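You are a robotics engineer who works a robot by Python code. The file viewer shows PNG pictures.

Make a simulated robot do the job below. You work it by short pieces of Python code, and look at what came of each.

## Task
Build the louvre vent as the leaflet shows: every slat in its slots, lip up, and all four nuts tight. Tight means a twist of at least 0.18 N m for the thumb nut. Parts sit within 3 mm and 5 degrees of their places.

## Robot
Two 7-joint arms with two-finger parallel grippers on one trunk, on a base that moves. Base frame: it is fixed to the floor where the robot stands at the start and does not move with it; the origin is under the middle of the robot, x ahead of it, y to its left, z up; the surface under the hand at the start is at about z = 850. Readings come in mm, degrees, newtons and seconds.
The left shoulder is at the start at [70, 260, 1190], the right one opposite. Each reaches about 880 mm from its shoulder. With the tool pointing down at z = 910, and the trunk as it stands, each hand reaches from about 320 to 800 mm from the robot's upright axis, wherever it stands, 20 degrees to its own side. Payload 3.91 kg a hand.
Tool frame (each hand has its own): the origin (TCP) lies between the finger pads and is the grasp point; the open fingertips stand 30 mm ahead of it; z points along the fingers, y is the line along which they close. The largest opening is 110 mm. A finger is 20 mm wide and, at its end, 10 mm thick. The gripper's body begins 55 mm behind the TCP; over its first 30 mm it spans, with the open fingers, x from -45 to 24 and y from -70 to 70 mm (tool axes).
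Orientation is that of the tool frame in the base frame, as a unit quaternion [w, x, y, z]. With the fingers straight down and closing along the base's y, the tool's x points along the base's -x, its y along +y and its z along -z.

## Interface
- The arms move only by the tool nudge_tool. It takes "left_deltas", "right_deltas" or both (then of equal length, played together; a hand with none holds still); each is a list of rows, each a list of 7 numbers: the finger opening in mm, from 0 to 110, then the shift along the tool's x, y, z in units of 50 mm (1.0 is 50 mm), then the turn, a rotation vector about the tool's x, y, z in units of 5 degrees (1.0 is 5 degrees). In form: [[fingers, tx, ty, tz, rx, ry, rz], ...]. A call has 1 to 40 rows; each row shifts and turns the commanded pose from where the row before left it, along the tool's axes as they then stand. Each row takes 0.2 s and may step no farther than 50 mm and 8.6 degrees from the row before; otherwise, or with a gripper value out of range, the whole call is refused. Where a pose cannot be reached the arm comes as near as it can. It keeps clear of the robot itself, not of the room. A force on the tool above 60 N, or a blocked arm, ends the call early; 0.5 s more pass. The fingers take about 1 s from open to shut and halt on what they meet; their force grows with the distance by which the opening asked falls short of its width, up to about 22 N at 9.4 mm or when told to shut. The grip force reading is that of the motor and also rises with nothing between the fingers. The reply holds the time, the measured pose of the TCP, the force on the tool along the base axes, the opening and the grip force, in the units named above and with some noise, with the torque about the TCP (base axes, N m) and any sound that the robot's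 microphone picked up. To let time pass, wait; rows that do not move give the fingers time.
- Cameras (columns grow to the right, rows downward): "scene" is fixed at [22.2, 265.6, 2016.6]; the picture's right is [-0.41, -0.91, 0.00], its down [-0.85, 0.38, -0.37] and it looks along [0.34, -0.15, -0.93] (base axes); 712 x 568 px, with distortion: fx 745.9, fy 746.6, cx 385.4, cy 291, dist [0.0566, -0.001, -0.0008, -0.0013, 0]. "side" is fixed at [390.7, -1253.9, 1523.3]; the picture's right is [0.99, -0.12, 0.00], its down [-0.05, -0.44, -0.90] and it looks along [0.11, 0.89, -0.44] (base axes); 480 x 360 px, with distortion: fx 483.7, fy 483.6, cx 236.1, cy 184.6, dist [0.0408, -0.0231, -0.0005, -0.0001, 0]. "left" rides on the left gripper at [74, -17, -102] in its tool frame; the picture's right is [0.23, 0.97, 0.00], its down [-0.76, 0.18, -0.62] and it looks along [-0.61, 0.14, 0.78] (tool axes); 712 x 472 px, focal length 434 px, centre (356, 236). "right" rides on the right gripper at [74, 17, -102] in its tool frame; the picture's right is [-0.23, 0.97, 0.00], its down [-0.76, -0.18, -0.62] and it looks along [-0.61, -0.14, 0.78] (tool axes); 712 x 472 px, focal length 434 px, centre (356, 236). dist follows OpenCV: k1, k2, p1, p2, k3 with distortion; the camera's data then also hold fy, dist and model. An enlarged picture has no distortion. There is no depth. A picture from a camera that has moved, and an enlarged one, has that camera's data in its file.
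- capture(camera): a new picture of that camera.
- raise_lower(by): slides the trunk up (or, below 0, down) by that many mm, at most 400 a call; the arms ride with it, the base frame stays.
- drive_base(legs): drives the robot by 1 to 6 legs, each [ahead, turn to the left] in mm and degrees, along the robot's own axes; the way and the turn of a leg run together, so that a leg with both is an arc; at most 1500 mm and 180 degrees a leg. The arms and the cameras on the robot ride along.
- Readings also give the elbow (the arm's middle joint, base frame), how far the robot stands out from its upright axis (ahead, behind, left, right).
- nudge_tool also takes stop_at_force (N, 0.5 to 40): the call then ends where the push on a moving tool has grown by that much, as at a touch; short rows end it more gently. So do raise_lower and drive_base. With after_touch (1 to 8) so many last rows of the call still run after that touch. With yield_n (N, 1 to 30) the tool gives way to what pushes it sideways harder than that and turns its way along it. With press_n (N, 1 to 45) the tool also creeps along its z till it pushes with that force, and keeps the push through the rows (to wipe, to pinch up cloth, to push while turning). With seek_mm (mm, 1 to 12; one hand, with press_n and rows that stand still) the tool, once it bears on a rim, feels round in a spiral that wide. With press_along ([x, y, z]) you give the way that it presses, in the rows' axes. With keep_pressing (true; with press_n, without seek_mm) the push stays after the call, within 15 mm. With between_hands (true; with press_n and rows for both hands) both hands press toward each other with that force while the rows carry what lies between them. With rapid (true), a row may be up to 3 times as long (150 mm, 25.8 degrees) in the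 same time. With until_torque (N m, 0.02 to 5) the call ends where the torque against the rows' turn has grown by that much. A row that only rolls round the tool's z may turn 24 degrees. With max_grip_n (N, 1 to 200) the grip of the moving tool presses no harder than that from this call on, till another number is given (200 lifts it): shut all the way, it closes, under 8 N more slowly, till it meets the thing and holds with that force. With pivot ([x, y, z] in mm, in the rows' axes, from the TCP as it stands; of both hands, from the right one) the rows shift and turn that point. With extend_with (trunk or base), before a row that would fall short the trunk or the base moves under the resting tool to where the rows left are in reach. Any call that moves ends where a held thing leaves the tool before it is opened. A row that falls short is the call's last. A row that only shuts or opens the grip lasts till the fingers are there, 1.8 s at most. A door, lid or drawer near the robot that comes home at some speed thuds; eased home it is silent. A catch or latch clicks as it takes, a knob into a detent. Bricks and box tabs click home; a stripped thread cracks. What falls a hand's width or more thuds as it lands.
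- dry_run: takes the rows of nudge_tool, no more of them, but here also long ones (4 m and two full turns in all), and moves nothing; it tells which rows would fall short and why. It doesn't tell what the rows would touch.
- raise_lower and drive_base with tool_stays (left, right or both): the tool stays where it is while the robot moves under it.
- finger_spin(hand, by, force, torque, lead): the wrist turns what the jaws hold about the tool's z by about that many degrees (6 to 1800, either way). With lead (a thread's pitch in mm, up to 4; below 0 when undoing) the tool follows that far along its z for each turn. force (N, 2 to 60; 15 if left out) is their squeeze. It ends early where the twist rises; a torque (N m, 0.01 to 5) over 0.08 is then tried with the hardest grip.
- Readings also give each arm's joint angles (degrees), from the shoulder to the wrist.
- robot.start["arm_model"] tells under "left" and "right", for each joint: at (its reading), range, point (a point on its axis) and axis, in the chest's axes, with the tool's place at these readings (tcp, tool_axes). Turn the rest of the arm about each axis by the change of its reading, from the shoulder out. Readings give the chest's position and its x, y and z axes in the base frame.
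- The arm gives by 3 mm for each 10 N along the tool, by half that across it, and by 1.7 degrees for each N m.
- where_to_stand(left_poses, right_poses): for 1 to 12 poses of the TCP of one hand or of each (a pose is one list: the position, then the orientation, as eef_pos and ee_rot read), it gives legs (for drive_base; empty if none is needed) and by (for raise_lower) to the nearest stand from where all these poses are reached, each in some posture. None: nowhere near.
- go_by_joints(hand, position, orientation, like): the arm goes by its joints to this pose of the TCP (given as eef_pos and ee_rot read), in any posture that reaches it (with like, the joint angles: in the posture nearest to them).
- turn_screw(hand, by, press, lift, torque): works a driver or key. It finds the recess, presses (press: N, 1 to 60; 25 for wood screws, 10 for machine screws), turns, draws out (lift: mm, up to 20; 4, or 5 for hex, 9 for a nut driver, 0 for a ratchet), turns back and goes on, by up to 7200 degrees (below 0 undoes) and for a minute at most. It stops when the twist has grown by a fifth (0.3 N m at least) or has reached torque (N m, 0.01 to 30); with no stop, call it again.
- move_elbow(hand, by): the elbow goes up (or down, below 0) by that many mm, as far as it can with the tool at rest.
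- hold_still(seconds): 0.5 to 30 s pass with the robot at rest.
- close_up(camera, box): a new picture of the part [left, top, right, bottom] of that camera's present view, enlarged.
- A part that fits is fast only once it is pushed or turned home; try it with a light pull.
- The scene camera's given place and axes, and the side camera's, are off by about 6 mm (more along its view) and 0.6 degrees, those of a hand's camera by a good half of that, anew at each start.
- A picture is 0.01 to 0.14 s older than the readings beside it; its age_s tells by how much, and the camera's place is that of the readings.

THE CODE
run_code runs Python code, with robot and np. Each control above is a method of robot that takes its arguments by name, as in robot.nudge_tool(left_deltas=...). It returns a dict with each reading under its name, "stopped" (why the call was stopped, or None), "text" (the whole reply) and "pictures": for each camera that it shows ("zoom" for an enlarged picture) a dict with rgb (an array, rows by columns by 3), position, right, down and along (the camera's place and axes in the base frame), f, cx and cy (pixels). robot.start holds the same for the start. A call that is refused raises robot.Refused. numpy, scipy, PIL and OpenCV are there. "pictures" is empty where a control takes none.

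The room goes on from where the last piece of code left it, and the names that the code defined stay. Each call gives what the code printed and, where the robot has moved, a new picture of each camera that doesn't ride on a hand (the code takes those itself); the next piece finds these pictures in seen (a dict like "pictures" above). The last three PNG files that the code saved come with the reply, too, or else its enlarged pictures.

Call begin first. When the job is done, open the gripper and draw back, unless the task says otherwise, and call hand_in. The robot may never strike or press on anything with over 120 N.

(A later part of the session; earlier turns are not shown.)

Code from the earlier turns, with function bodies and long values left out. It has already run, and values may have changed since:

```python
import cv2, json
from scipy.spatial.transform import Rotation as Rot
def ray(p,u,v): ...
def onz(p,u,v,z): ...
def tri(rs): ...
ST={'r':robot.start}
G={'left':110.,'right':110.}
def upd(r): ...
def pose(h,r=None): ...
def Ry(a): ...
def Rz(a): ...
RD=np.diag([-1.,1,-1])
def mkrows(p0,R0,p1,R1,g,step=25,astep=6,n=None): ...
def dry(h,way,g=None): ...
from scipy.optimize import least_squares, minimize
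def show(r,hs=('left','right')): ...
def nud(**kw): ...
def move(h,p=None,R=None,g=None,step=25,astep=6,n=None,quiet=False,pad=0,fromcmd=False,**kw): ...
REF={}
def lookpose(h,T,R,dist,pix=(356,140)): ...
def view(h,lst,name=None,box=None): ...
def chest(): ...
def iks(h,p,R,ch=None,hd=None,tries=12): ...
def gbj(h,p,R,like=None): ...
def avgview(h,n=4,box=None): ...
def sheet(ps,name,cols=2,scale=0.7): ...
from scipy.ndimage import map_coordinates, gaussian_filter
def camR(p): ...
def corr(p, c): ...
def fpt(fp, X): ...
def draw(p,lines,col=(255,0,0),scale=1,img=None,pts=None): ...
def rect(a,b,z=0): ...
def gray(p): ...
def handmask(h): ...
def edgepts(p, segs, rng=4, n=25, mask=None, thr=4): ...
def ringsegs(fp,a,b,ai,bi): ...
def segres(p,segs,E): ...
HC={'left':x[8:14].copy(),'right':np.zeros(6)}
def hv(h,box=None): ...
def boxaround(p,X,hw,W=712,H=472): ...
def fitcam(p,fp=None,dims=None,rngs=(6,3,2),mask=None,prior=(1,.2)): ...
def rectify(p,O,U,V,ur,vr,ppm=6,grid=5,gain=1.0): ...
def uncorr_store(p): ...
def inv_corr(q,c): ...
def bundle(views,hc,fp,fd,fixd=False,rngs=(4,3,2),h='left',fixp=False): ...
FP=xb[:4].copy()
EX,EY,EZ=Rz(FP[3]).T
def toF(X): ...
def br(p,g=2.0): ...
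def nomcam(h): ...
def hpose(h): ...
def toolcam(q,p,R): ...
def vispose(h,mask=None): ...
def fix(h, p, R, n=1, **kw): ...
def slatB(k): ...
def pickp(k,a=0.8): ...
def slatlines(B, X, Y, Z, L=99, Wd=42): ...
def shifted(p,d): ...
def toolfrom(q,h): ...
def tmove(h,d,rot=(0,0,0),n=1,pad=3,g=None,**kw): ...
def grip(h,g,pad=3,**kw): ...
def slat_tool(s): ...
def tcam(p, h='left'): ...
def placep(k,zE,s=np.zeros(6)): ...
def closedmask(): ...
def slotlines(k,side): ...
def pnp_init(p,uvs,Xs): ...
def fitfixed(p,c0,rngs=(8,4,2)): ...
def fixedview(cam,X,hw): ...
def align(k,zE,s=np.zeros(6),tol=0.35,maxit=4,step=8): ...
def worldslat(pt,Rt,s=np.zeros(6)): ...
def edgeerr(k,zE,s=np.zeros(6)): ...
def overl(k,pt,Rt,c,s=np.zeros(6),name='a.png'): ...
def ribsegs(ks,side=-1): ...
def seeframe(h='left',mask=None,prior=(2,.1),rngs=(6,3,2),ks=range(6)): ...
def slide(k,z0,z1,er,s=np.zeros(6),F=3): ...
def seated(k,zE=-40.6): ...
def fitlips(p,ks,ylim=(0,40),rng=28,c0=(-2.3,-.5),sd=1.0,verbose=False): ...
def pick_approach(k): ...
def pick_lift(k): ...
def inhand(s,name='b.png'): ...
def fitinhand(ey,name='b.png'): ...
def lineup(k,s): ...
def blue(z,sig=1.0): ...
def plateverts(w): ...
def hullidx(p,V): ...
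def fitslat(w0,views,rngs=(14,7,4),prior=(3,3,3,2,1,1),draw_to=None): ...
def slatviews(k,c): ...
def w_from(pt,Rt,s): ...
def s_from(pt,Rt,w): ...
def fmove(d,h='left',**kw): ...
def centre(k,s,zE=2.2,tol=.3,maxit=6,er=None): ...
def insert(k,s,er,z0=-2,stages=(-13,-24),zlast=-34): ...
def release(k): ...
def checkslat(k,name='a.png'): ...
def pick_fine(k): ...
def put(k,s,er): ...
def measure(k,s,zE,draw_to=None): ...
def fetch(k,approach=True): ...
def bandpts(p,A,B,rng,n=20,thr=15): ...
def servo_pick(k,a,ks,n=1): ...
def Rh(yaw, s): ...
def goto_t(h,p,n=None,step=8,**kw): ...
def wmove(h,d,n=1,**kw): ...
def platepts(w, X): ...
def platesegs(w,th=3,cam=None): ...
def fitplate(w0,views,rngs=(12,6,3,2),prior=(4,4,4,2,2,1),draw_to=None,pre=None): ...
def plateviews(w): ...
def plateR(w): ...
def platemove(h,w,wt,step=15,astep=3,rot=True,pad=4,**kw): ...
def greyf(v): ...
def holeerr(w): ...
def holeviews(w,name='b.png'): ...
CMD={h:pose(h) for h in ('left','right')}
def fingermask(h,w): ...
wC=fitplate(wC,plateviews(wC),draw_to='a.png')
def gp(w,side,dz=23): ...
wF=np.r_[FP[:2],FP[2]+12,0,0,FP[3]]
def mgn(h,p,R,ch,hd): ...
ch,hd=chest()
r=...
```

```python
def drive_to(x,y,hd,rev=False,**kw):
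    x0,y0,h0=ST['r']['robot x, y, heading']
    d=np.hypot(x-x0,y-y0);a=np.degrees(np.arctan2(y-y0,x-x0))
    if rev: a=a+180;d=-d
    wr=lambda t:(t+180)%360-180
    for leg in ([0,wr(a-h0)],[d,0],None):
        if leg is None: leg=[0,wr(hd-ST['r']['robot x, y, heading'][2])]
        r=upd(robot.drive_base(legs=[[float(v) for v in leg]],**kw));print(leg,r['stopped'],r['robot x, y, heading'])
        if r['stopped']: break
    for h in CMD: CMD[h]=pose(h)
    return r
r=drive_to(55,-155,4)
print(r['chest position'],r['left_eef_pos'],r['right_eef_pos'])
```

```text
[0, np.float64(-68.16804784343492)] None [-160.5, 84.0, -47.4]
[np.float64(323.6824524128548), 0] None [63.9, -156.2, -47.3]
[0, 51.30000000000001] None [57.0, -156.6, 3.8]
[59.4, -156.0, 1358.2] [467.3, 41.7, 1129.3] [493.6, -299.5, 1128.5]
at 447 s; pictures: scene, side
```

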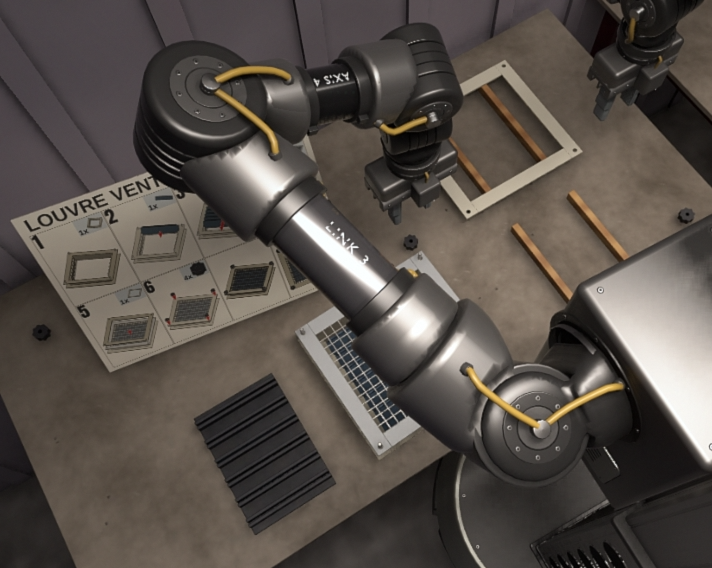

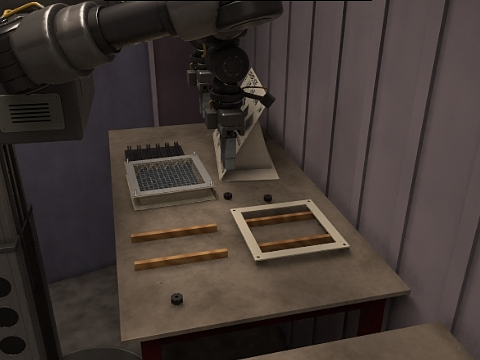

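```python
Rc2=Rz(wC[5]+180)@RD
dry('left',[([600,-80,1050],Rc2),(gp(wC,1,60),Rc2),(gp(wC,1),Rc2)]);dry('right',[(gp(wC,-1,60),Rc2),(gp(wC,-1),Rc2)])
move('right',gp(wC,-1,65),Rc2,step=30,pad=2)
move('left',[600,-80,1050],Rc2,step=30,quiet=True)
move('left',gp(wC,1,65),Rc2,step=30,pad=4)
def rimsee(h,w,opening,prior=(2,.08)):
    f=hv(h);a,Rh_,b=hpose(h);f=shifted(f,(a-b)/2)
    mk=fingermask(h,opening);sg=platesegs(w);c=np.zeros(6)
    for rng in (10,5,3):
        E=edgepts(corr(f,c),sg,rng,n=50,mask=mk)
        s=least_squares(lambda c:np.r_[segres(corr(f,c),sg,E)*2,c[:3]/prior[0],c[3:]/prior[1]],c,loss='soft_l1');c=s.x
    q=corr(f,c);pt,Rt=toolfrom(q,h);return q,pt,Rt,c,len(E)
ims=[];PT={}
for h,s in (('left',1),('right',-1)):
    q,pt,Rt,c,n=rimsee(h,wC,38);PT[h]=pt
    print(h,c,n,(pt-gp(wC,s))@Rz(wC[5]),np.degrees(Rot.from_matrix(Rt@Rc2.T).as_rotvec()));ims.append(draw(q,[a[:2] for a in platesegs(wC)]))
sheet(ims,'a.png',2,1)
```

```text
every row is in reach
every row is in reach
right [ 667.5 -317.3  937.8] rv [  -0.      0.17 -172.89] F [0.6, -0.6, -0.6] M [-0.01, -0.02, 0.03] w 37.6 0.1 q [  86.   15. -122.   69.  -58.    8.  -36.]
{'left_mean force': [0.04, -0.18, 0.32], 'right_mean force': [0.88, 0.38, -0.28], "right joints allow a turn about the tool's z of": [220.0, -150.0]}
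   err [-0.69 -2.07 -0.05] [ 0.11  0.01 -0.19]
left [640.2 -94.4 938.8] rv [   0.17   -0.   -172.89] F [0.3, -0.4, -0.4] M [-0.01, 0.0, 0.0] w 37.2 0.1 q [  85.   -8. -125.   56.  -58.   14.  -17.]
{'left_mean force': [0.29, 0.06, -0.2], 'right_mean force': [0.22, -0.06, 0.01], "left joints allow a turn about the tool's z of": [170.0, -210.0]}
   err [ 0.49 -1.36  0.97] [ 0.01 -0.11 -0.19]
left [ 0.17 -0.42  0.14  0.03 -0.12  0.08] 111 [ 0.5  -0.65 42.77] [ 0.1  -0.22 -0.19]
right [-1.16 -0.54  1.23  0.07  0.32  0.01] 74 [-0.14 -1.13 40.2 ] [-0.16 -0.13 -0.07]
at 454 s; pictures: scene, side, a.png
```

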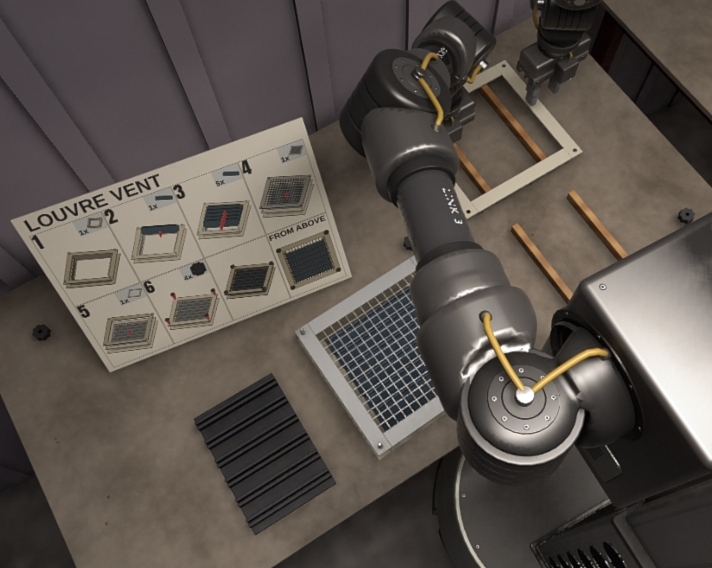

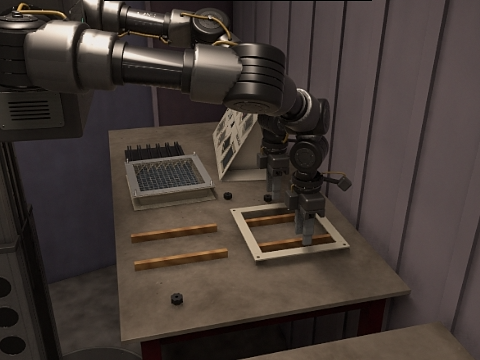

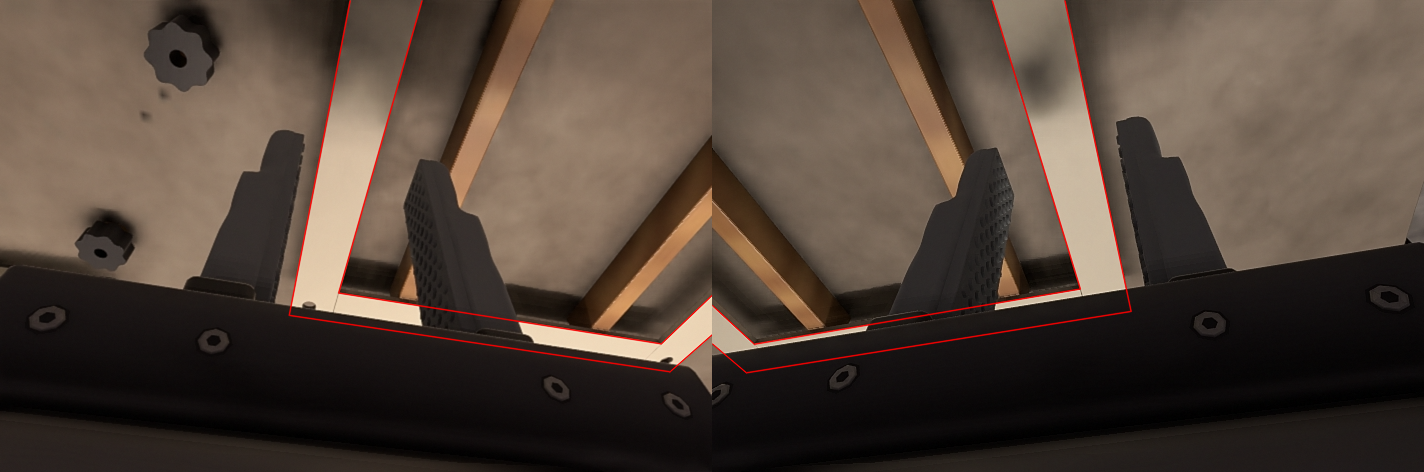

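```python
def both(dl,dr,n=1,pad=4,rotl=(0,0,0),rotr=(0,0,0),g=None,**kw):
    rows={}
    for h,d,rot in (('left',dl,rotl),('right',dr,rotr)):
        if g is not None: G[h]=g
        R=hpose(h)[1];p0=np.zeros(3);R1=Rot.from_rotvec(np.radians(rot)).as_matrix()@R
        rr=mkrows(p0,R,np.array(d,float),R1,G[h],n=n)
        if not np.any(rot):
            for a in rr: a[4:]=[0,0,0]
        rows[h+'_deltas']=rr+[[float(G[h]),0,0,0,0,0,0]]*pad
    r=nud(**rows,**kw)
    for h in ('left','right'):
        CMD[h]=pose(h)
        print('  ',h,r[h+'_eef_pos'],'F',r.get(h+'_mean force',r[h+'_contact_force']),'M',r[h+'_moment'],'w',r[h+'_gripper_width'])
    if r['stopped']: print('STOPPED',r['stopped'])
    for k,v in r.items():
        if 'reach' in k or 'sound' in k: print(k,v)
    return r
r=both(gp(wC,1,21.5)-PT['left'],gp(wC,-1,21.5)-PT['right'],n=8,stop_at_force=3)
for it in range(3):
    E={}
    for h,s in (('left',1),('right',-1)):
        q,pt,Rt,c,n=rimsee(h,wC,38,prior=(1,.08));E[h]=(pt-gp(wC,s,21.5))@Rz(wC[5]);print(h,c,n,E[h])
    if max(abs(E['left'][1]),abs(E['right'][1]))<.7 or it==2: break
    r=both(Rz(wC[5])@(-E['left']*[0,.8,.5]),Rz(wC[5])@(-E['right']*[0,.8,.5]))
r=both([0,0,0],[0,0,0],g=28,pad=2)
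r=both([0,0,0],[0,0,0],g=0,pad=6)
zd=fixedview('side',wC[:3],62);sheet([hv('left'),hv('right'),cv2.resize(zd['rgb'],None,fx=1.48,fy=1.48)],'a.png',2,1)
```

```text
left [641.1, -95.0, 893.6] F [0.12, 0.28, 0.01] M [0.04, 0.0, 0.03] w 37.2
   right [667.5, -316.7, 893.7] F [0.34, 0.25, -0.22] M [-0.01, 0.0, -0.01] w 37.6
left [ 0.64  0.25 -0.1  -0.04 -0.06  0.09] 53 [ 1.37 -1.92 -0.65]
right [-0.94 -0.25  0.7  -0.    0.06 -0.13] 53 [-0.6  -0.87 -1.22]
   left [641.3, -93.1, 892.6] F [-0.11, 0.15, 0.36] M [0.0, 0.0, 0.01] w 37.2
   right [667.8, -315.3, 895.1] F [0.13, -0.02, -0.08] M [-0.01, 0.0, -0.02] w 37.6
left [-0.18 -0.33  0.35 -0.06 -0.02  0.  ] 58 [ 1.61  0.84 -1.38]
right [-0.98 -0.42  1.17 -0.    0.06 -0.14] 54 [-0.79 -0.22 -0.44]
   left [641.0, -92.3, 894.7] F [-0.16, -0.21, -0.02] M [-0.01, 0.02, 0.02] w 37.2
   right [667.7, -316.5, 895.9] F [0.01, -0.11, -0.04] M [0.03, 0.0, 0.0] w 37.6
left [ 0.81 -0.19  0.53 -0.04 -0.06  0.08] 56 [ 1.55  0.55 -0.47]
right [ 0.21 -1.04  1.49  0.01  0.13 -0.26] 51 [-0.48 -1.16 -0.64]
   left [641.1, -92.4, 894.5] F [-0.28, -0.02, 0.04] M [0.01, -0.01, 0.01] w 27.7
   right [667.9, -316.5, 895.6] F [0.25, 0.05, -0.08] M [0.0, -0.01, 0.02] w 27.8
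   left [641.9, -93.4, 893.2] F [0.72, -2.54, 0.31] M [-0.02, 0.15, -0.01] w 24.0
   right [668.7, -315.9, 896.8] F [-0.29, 2.48, 0.26] M [0.18, -0.17, 0.13] w 23.9
at 462 s; pictures: scene, side, a.png
```

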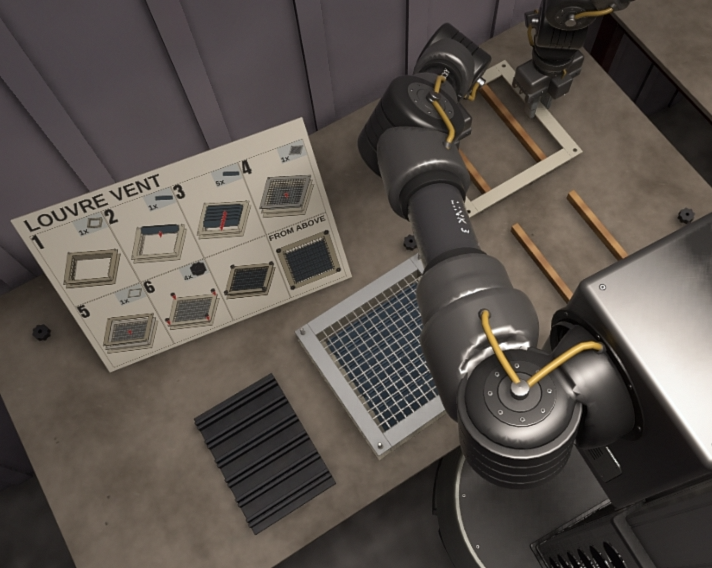

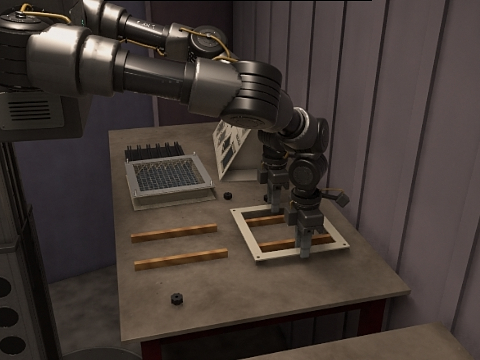

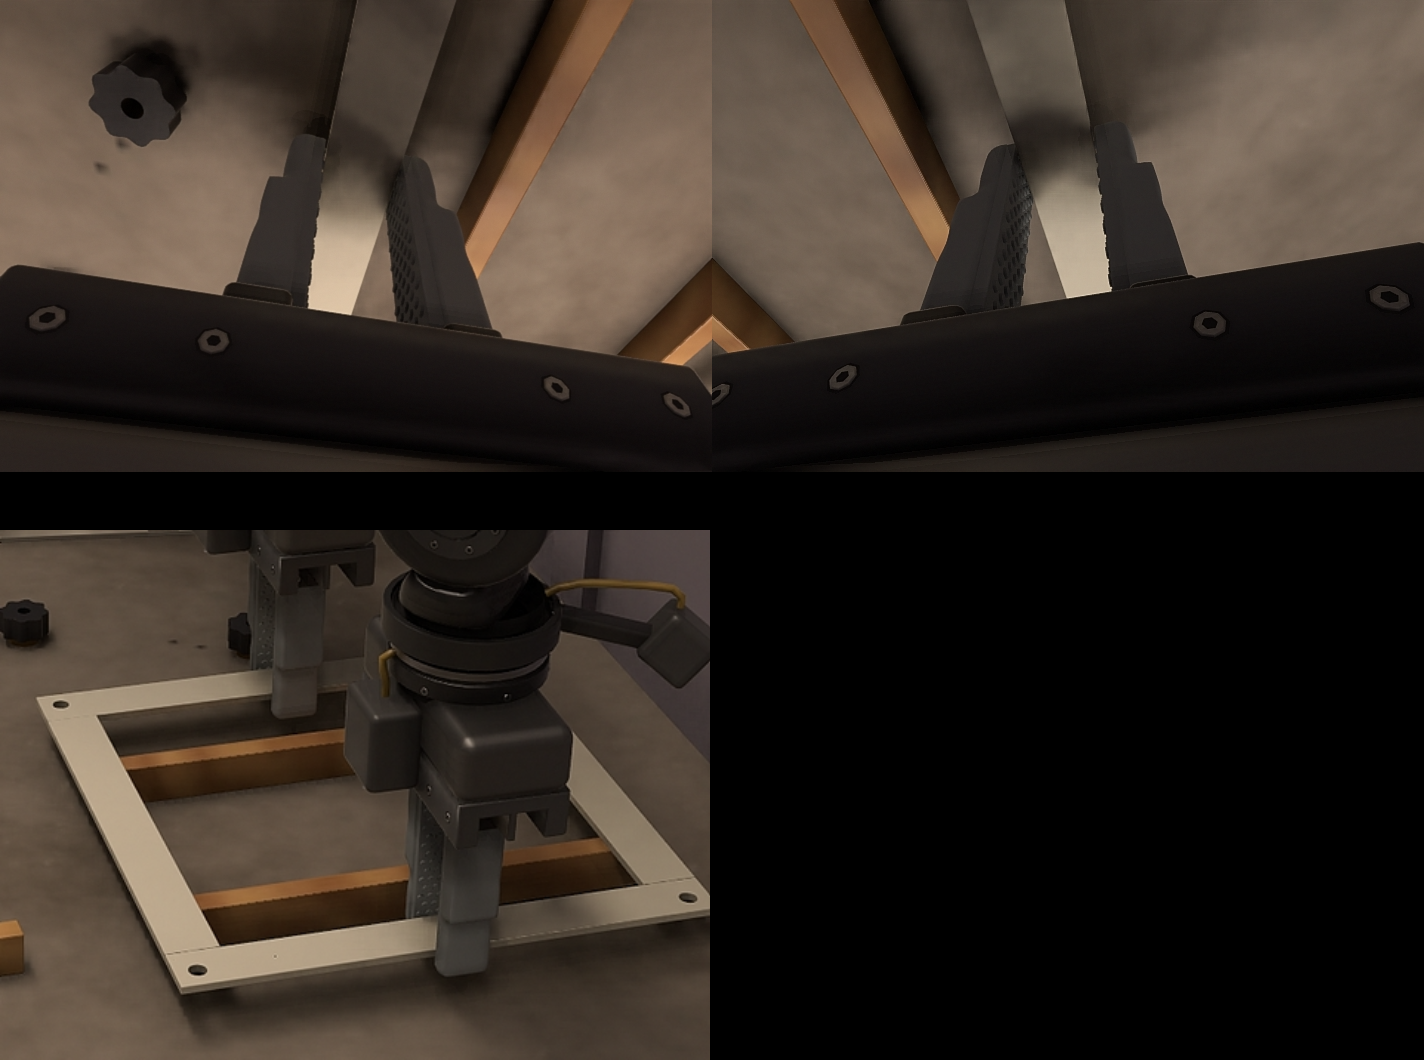

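```python
CY=Rz(wC[5])@[0,1,0]
r=both(np.array([0,0,20])-CY*.3,np.array([0,0,20])+CY*.3,n=8,pad=5)
wK=fitplate(wC+[0,0,19,0,0,0],plateviews(wC),prior=(2,2,3,1,1,1),draw_to='a.png')
```

```text
left [641.8, -92.2, 913.0] F [0.85, -0.7, -3.16] M [-0.15, -0.04, -0.03] w 24.0
   right [667.9, -313.2, 915.9] F [-0.99, 0.46, -3.27] M [0.07, 0.03, 0.21] w 23.9
plate [ 653.84 -202.74  891.66   -0.07   -0.03    7.45] [166, 203] 0.12
at 465 s; pictures: scene, side, a.png
```

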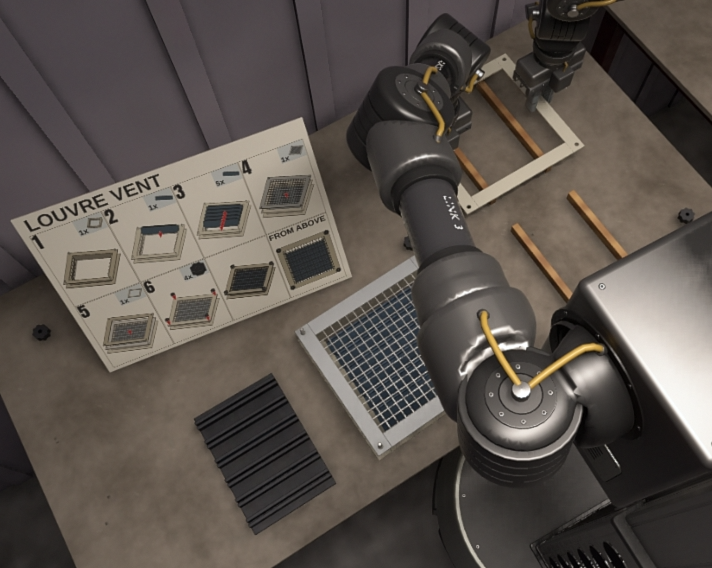

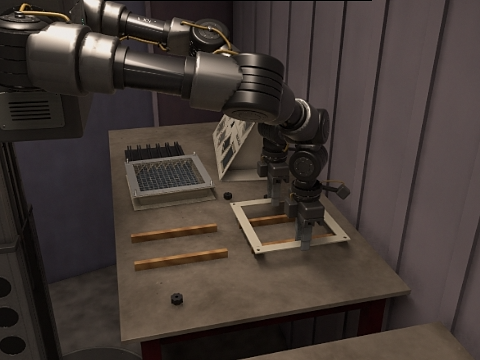

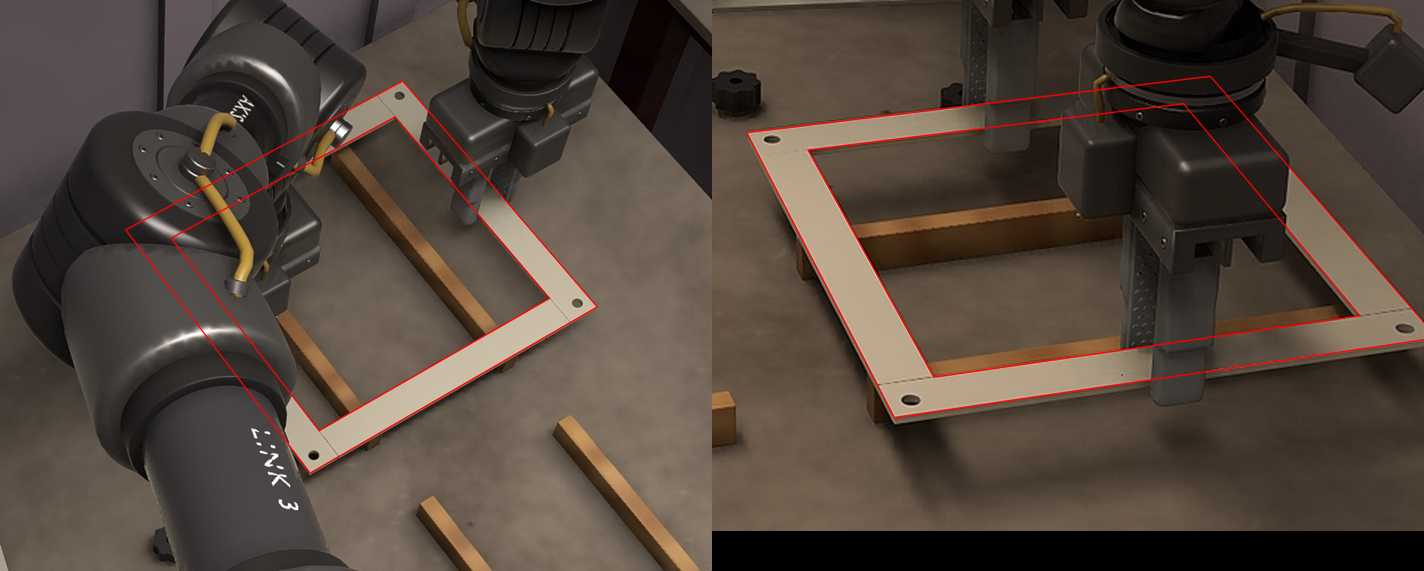

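```python
def handmean(h):
    a,R,b=hpose(h);return (a+b)/2,R
REL={}
for h in ('left','right'):
    p,R=handmean(h);REL[h]=(R.T@(wK[:3]-p),R.T@plateR(wK))
def coverguess():
    ws=[]
    for h in ('left','right'):
        p,R=handmean(h);e=Rot.from_matrix(R@REL[h][1]).as_euler('xyz',degrees=True);ws.append(np.r_[p+R@REL[h][0],e])
    return np.mean(ws,0)
r=both([-10,0,60],[-10,0,60],n=6,pad=1)
d=np.array([-130,20,0.]);r=both(d,d,n=10,pad=3)
print(coverguess())
r=drive_to(-110,-45,3.8+FP[3]-7.45,rev=True)
for h in ('left','right'): print(r[h+'_eef_pos'],r[h+'_contact_force'],r[h+'_gripper_width'])
wK=coverguess();print(wK)
```

```text
left [632.4, -91.3, 974.6] F [-0.9, 1.6, -3.4] M [-0.04, -0.02, -0.2] w 24.0
   right [659.5, -313.8, 976.6] F [1.5, -1.0, -4.0] M [0.04, 0.0, -0.04] w 23.9
   left [501.2, -74.2, 973.7] F [-1.31, 0.27, -3.02] M [0.01, -0.08, -0.23] w 24.0
   right [526.1, -296.5, 976.5] F [0.96, -0.02, -3.35] M [0.01, 0.02, -0.1] w 23.9
[ 513.3  -184.77  952.72   -0.03   -0.03    6.93]
[0, np.float64(-37.45336026964981)] None [58.2, -154.2, -32.5]
[np.float64(-200.8570636049427), 0] None [-110.8, -47.4, -33.2]
[0, np.float64(39.405380490890394)] None [-109.6, -48.6, 6.3]
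[328.7, 58.6, 973.7] [-0.2, -0.8, -2.1] 24.0
[362.4, -162.0, 976.8] [0.2, 1.9, -3.2] 23.9
[344.32 -51.9  952.81  -0.19  -0.02   9.53]
at 477 s; pictures: scene, side
```

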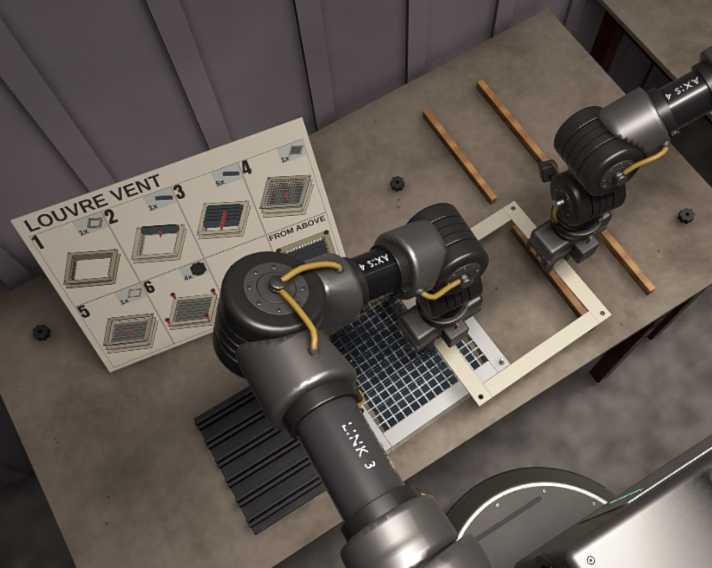

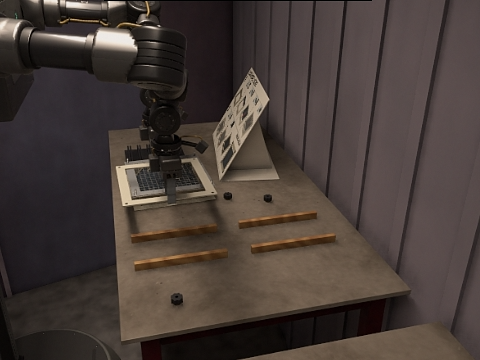

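```python
def beige(v):
    im=v['rgb'].astype(float);v=dict(v);v['gray']=gaussian_filter(im[...,0]*1.0+2.0*(im[...,0]-im[...,2]),.7);return v
wt=np.r_[FP[:2],FP[2]+18+4+20,0,0,FP[3]]
d=wt[:3]-wK[:3]
rows={h+'_deltas':mkrows(np.zeros(3),hpose(h)[1],d,hpose(h)[1],0,n=4) for h in ('left','right')}
print(robot.dry_run(**rows)['text'])
r=both(d,d,n=14,pad=4)
wK=coverguess();print(wK-wt)
wK=fitplate(wK,plateviews(wt),prior=(3,3,3,.5,.5,.5),rngs=(6,4,2),pre=beige,draw_to='a.png');print(wK-wt)
sheet([hv('left'),hv('right')],'b.png',2,1)
```

```text
every row is in reach
   left [335.5, 218.2, 958.7] F [-1.49, 2.94, -2.76] M [0.0, -0.09, -0.09] w 24.0
   right [370.5, -1.5, 960.0] F [1.46, -2.31, -4.15] M [-0.22, 0.07, 0.02] w 23.9
[ 0.08  0.06  0.78 -0.18 -0.1  -0.42]
plate [351.37 108.76 937.24  -0.01   0.05   9.41] [217, 255] 0.16
[-0.19  0.44  1.31 -0.01  0.05 -0.45]
at 481 s; pictures: scene, side, a.png, b.png
```

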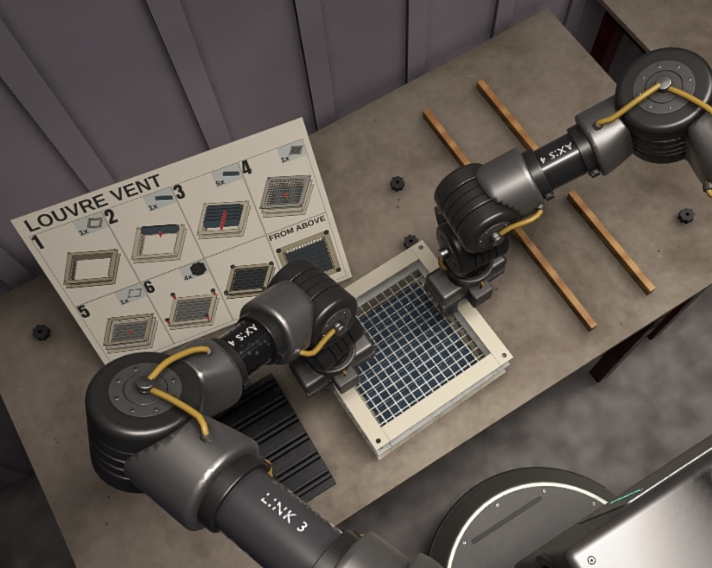

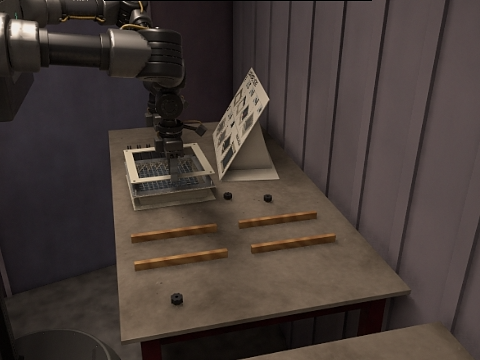

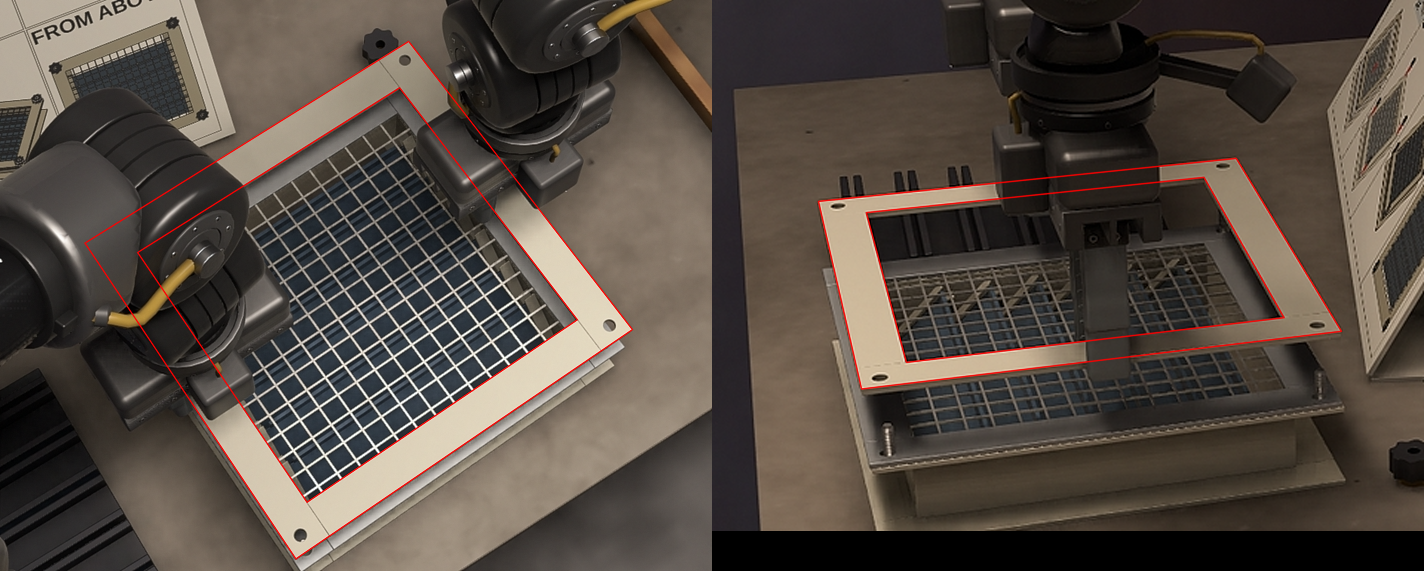

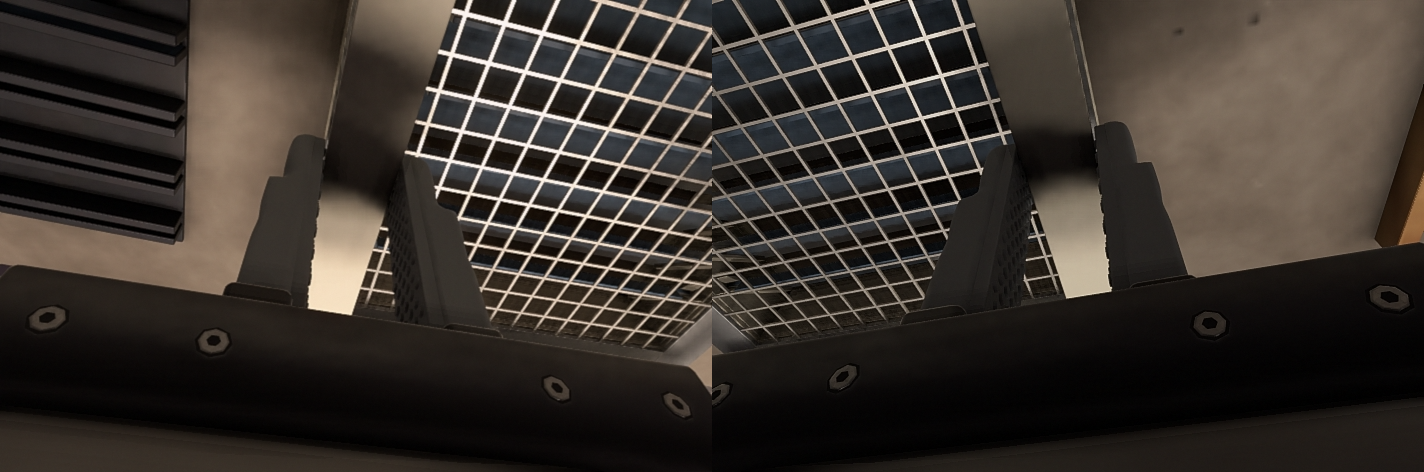

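```python
wt=np.r_[FP[:2],FP[2]+18+4+4,0,0,FP[3]]
def covercorr(wK,wt,gain=1,relax=True,**kw):
    ds=[]
    r=ST['r'];fy=(np.array(r.get('left_mean force',r['left_contact_force']))-np.array(r.get('right_mean force',r['right_contact_force'])))@EY/2
    for s in (1,-1):
        ds.append(gain*(platepts(wt,[0,112*s,0])[0]-platepts(wK,[0,112*s,0])[0])+(EY*s*fy*.15 if relax else 0))
    return both(*ds,n=max(1,int(np.linalg.norm(ds[0])/4)),**kw)
for i in range(7):
    he=holeerr(wK)
    if np.abs(he[:,:2]).max()<.6 and abs(wK[2]-wt[2])<1.5: break
    covercorr(wK,wt,1 if i==0 else .8)
    wK=fitplate(wt,plateviews(wt),prior=(3,3,3,.5,.5,.5),rngs=(6,4,2),pre=beige,draw_to='a.png');print(wK-wt)
print(holeerr(wK));holeviews(wK)
```

```text
left [334.9, 217.5, 940.5] F [0.94, 1.42, -2.31] M [-0.08, -0.09, 0.06] w 24.0
   right [370.8, -2.9, 944.2] F [-0.37, -0.99, -4.3] M [-0.18, 0.08, 0.17] w 23.9
plate [351.92 108.13 920.28  -0.16   0.07   9.76] [217, 272] 0.14
[ 0.36 -0.19  0.36 -0.16  0.07 -0.1 ]
[[ 0.52 -0.06 26.16]
 [ 0.13 -0.05 26.81]
 [ 0.12 -0.43 26.56]
 [ 0.52 -0.43 25.91]]
at 482 s; pictures: scene, side, a.png, b.png
```

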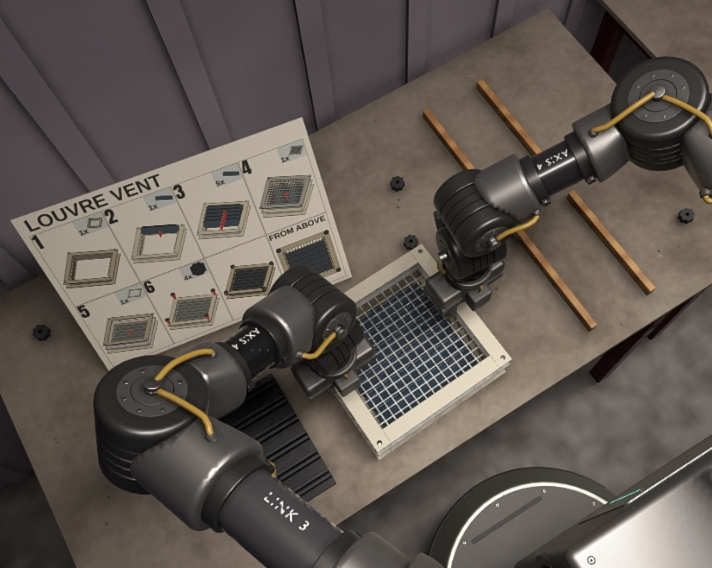

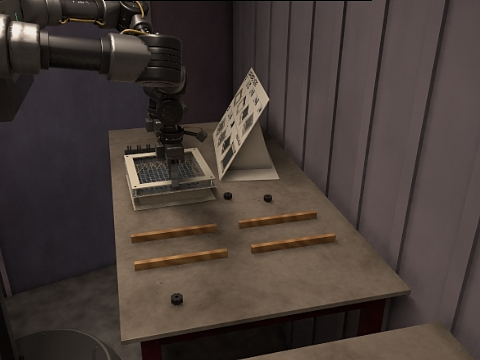

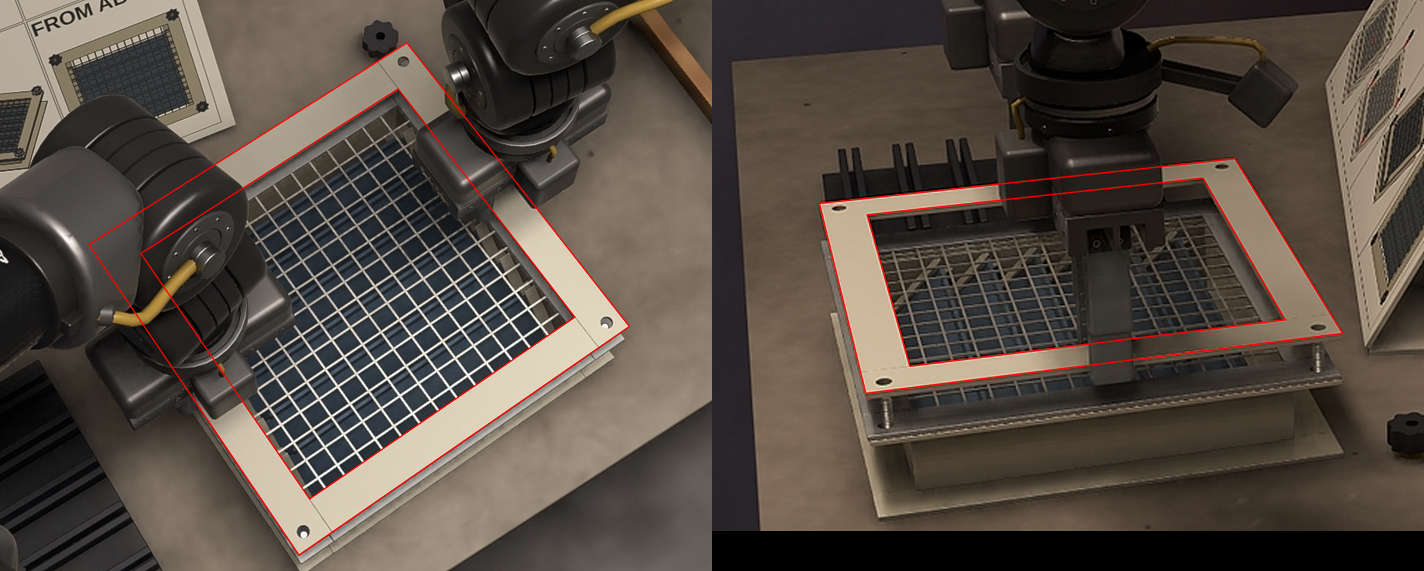

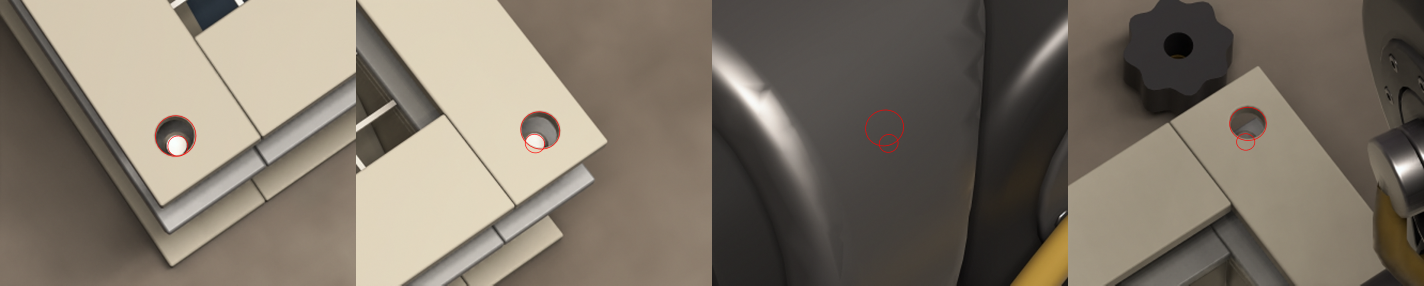

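```python
d=np.array([-.3,.2,-12.]);r=both(d,d,n=8,stop_at_force=3,pad=4)
wK=fitplate(wK+[0,0,-12,0,0,0],plateviews(wt),prior=(3,3,3,.5,.5,.5),rngs=(6,4,2),pre=beige,draw_to='a.png');print(holeerr(wK));holeviews(wK)
```

```text
left [335.1, 218.2, 931.2] F [0.8, 0.3, -2.0] M [-0.12, -0.13, -0.05] w 24.0
   right [370.1, -2.9, 933.0] F [0.6, 1.1, -4.3] M [-0.05, 0.06, 0.13] w 23.9
STOPPED stopped in row 9 (right hand): the force on the tool changed by as much as was asked; the commanded pose now lies on the row's line, as far along as the tool got
plate [351.23 108.36 909.64  -0.08  -0.05   9.58] [214, 272] 0.17
[[ 0.23  0.62 15.46]
 [-0.86  0.62 15.77]
 [-0.86 -0.42 15.97]
 [ 0.23 -0.42 15.66]]
at 485 s; pictures: scene, side, a.png, b.png
```

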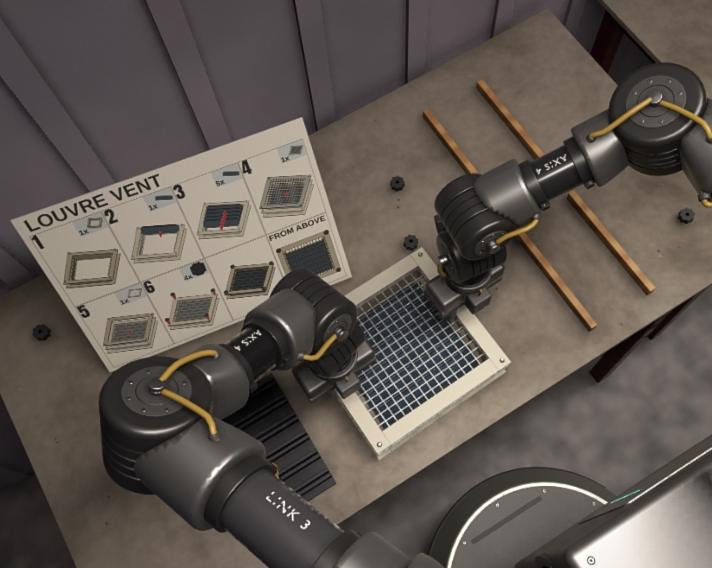

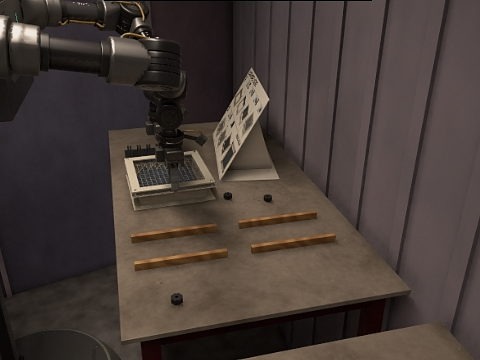

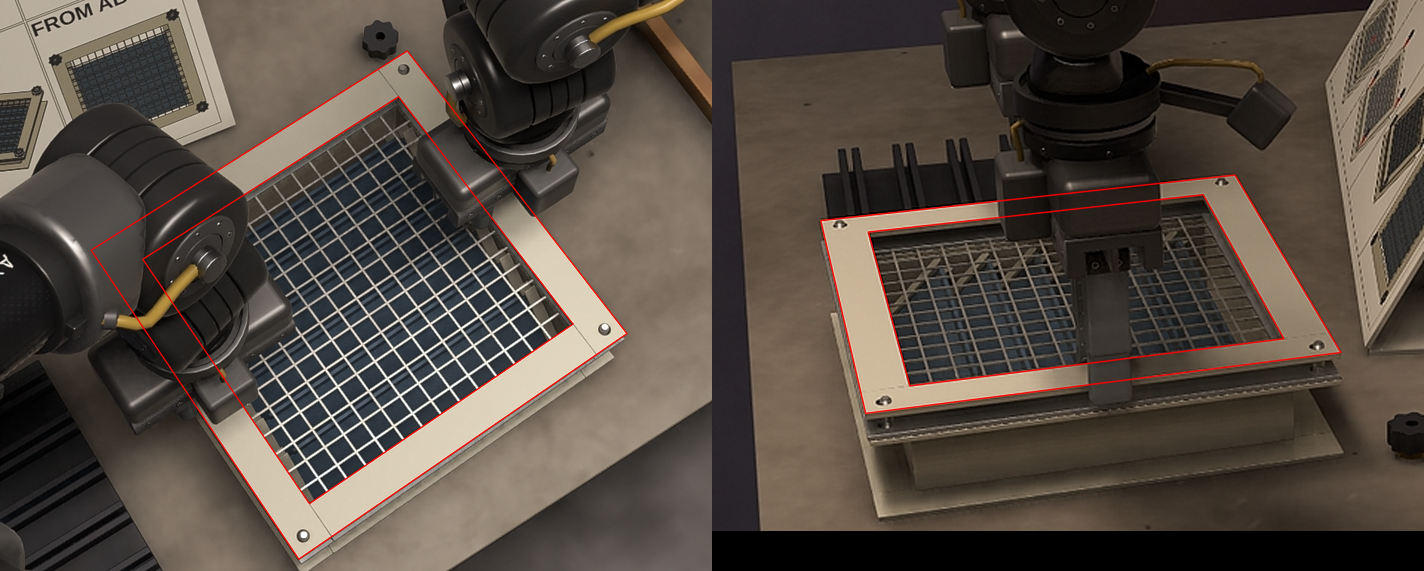

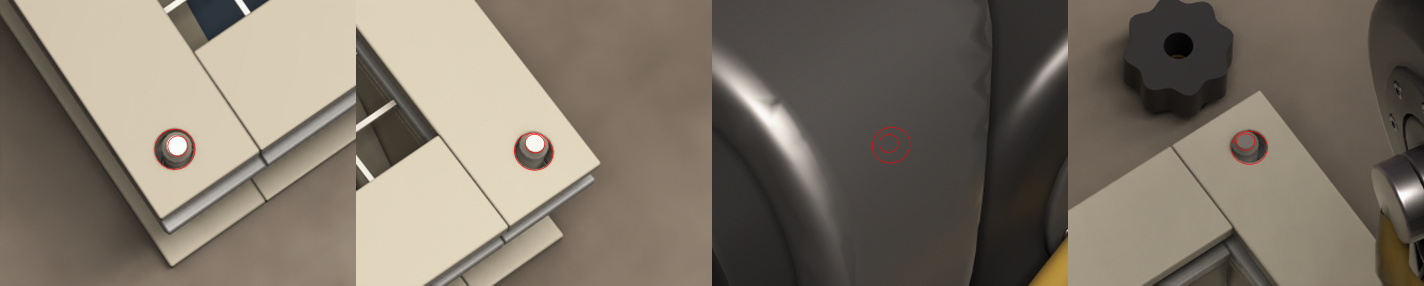

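```python
r=both(EX*0+[0,0,-3],EX*.8+[0,0,-3.5],n=3,stop_at_force=4,pad=3)
r=both([0,0,0],[0,0,0],g=27,pad=3)
r=both([0,0,0],[0,0,0],g=36,pad=2)
r=both([0,0,90],[0,0,90],n=5,pad=2)
wK=fitplate(np.r_[FP[:2],FP[2]+7,0,0,FP[3]],plateviews(wt),prior=(3,3,3,.5,.5,.5),rngs=(4,3,2),pre=beige,draw_to='a.png');print(holeerr(wK))
```

```text
left [334.3, 220.1, 927.4] F [1.65, 0.35, -2.99] M [0.06, 0.0, 0.14] w 24.0
   right [372.0, -2.0, 929.8] F [-1.37, -0.01, -2.71] M [0.04, 0.0, 0.28] w 23.9
   left [332.2, 217.5, 929.1] F [0.42, 0.32, -0.42] M [0.0, -0.01, 0.02] w 26.9
   right [372.1, -1.8, 929.5] F [-0.36, -0.04, -0.63] M [0.01, -0.02, 0.0] w 27.0
   left [332.4, 217.7, 928.8] F [0.23, 0.04, -0.23] M [0.0, -0.01, 0.01] w 35.6
   right [370.9, -2.7, 929.0] F [0.11, 0.05, -0.08] M [0.05, 0.02, 0.0] w 36.1
   left [335.7, 219.0, 1017.2] F [-0.31, 0.04, -0.05] M [-0.01, 0.01, 0.03] w 35.6
   right [371.6, -2.3, 1020.3] F [-0.01, -0.11, 0.42] M [-0.05, 0.01, -0.01] w 36.1
plate [351.88 108.08 901.02   0.03   0.02  10.06] [248, 309] 0.13
[[-0.14 -0.69  7.2 ]
 [ 0.69 -0.69  7.08]
 [ 0.69  0.1   6.98]
 [-0.14  0.1   7.11]]
at 490 s; pictures: scene, side, a.png
```

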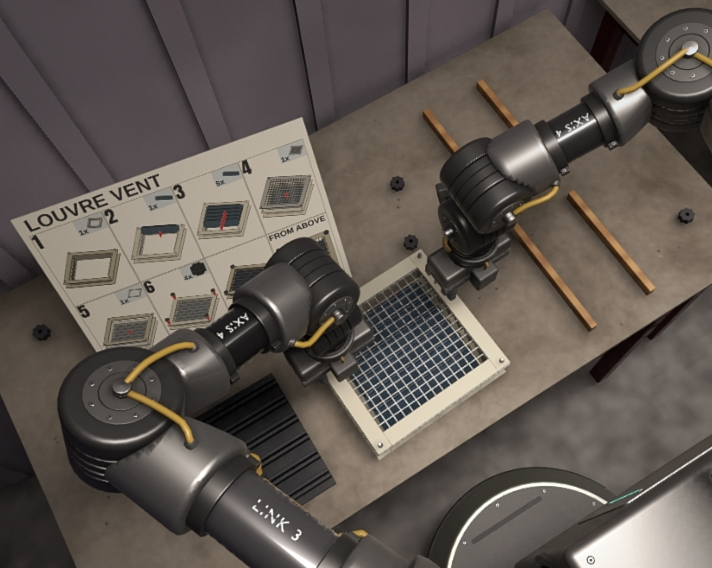

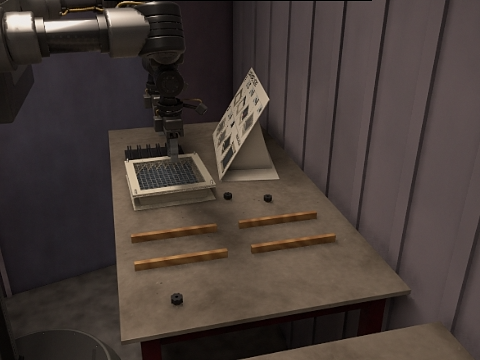

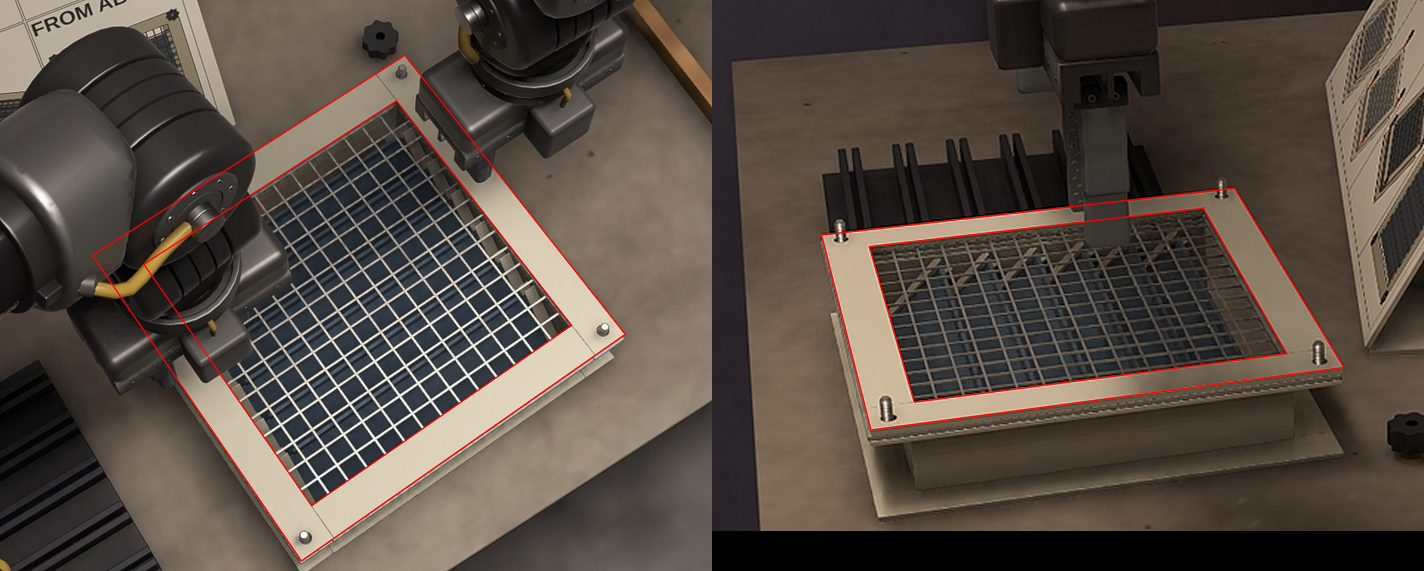

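```python
move('left',[230,400,1080],Rz(190)@RD,step=35,quiet=True)
f=corr(REF['scene'],HC['scene']);g_=corr(REF['side'],HC['side'])
NUT={}
for k,a,b in ((1,(410,241),(228,194)),(2,(397,182),(268,196)),(3,(687,214),(177,297))):
    NUT[k],e=tri([ray(f,*a),ray(g_,*b)]);print(k,NUT[k],e)
NUT[4]=onz(f,41,331,NUT[1][2]);print(NUT[4])
ims=[];NV=[]
for yw,tl,d in ((150,-28,200),(150,10,190)):
    R=Rz(yw)@Ry(tl)@RD; p=lookpose('right',NUT[3],R,d,(365,120));print(p)
    if not NV: move('right',[380,-300,1040],Rz(170)@RD,g=110,step=35,astep=8,quiet=True)
    move('right',p,R,step=30,astep=8,pad=3)
    f=hv('right');z=hv('right',boxaround(f,NUT[3]-[0,0,6],60));NV.append(z);ims.append(br(z,2.2))
sheet(ims,'a.png',2,1)
```

```text
1 [526.56   8.9  865.34] [0.24, 0.24]
2 [641.01 -19.62 866.18] [0.15, 0.15]
3 [ 370.64 -442.49  865.19] [0.35, 0.35]
[633.53 622.52 865.34]
[ 408.68 -461.33  934.72]
right [ 407.9 -462.7  938.8] rv [ 36.44  -9.81 145.9 ] F [0.0, -0.8, 0.6] M [-0.03, -0.02, -0.01] w 109.8 0.0 q [  85.   43. -129.   59.  -68.   40.  -39.]
{'left_mean force': [-0.02, -0.29, -0.05], 'right_mean force': [0.3, -0.67, -0.18], "right joints allow a turn about the tool's z of": [220.0, -140.0]}
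   err [-0.78 -1.37  4.08] [ 0.    0.04 -0.22]
[ 362.21 -433.68  936.35]
right [ 360.8 -432.5  934.2] rv [-12.91   3.73 149.6 ] F [0.1, 0.7, -0.5] M [0.04, 0.01, -0.01] w 109.8 0.1 q [  85.   60. -120.  112.  -58.  -24.   -6.]
{'left_mean force': [-0.04, -0.12, -0.04], 'right_mean force': [-0.43, 0.26, 0.26], "right joints allow a turn about the tool's z of": [180.0, -170.0]}
   err [-1.41  1.18 -2.15] [-0.13  0.17  0.07]
at 499 s; pictures: scene, side, a.png
```

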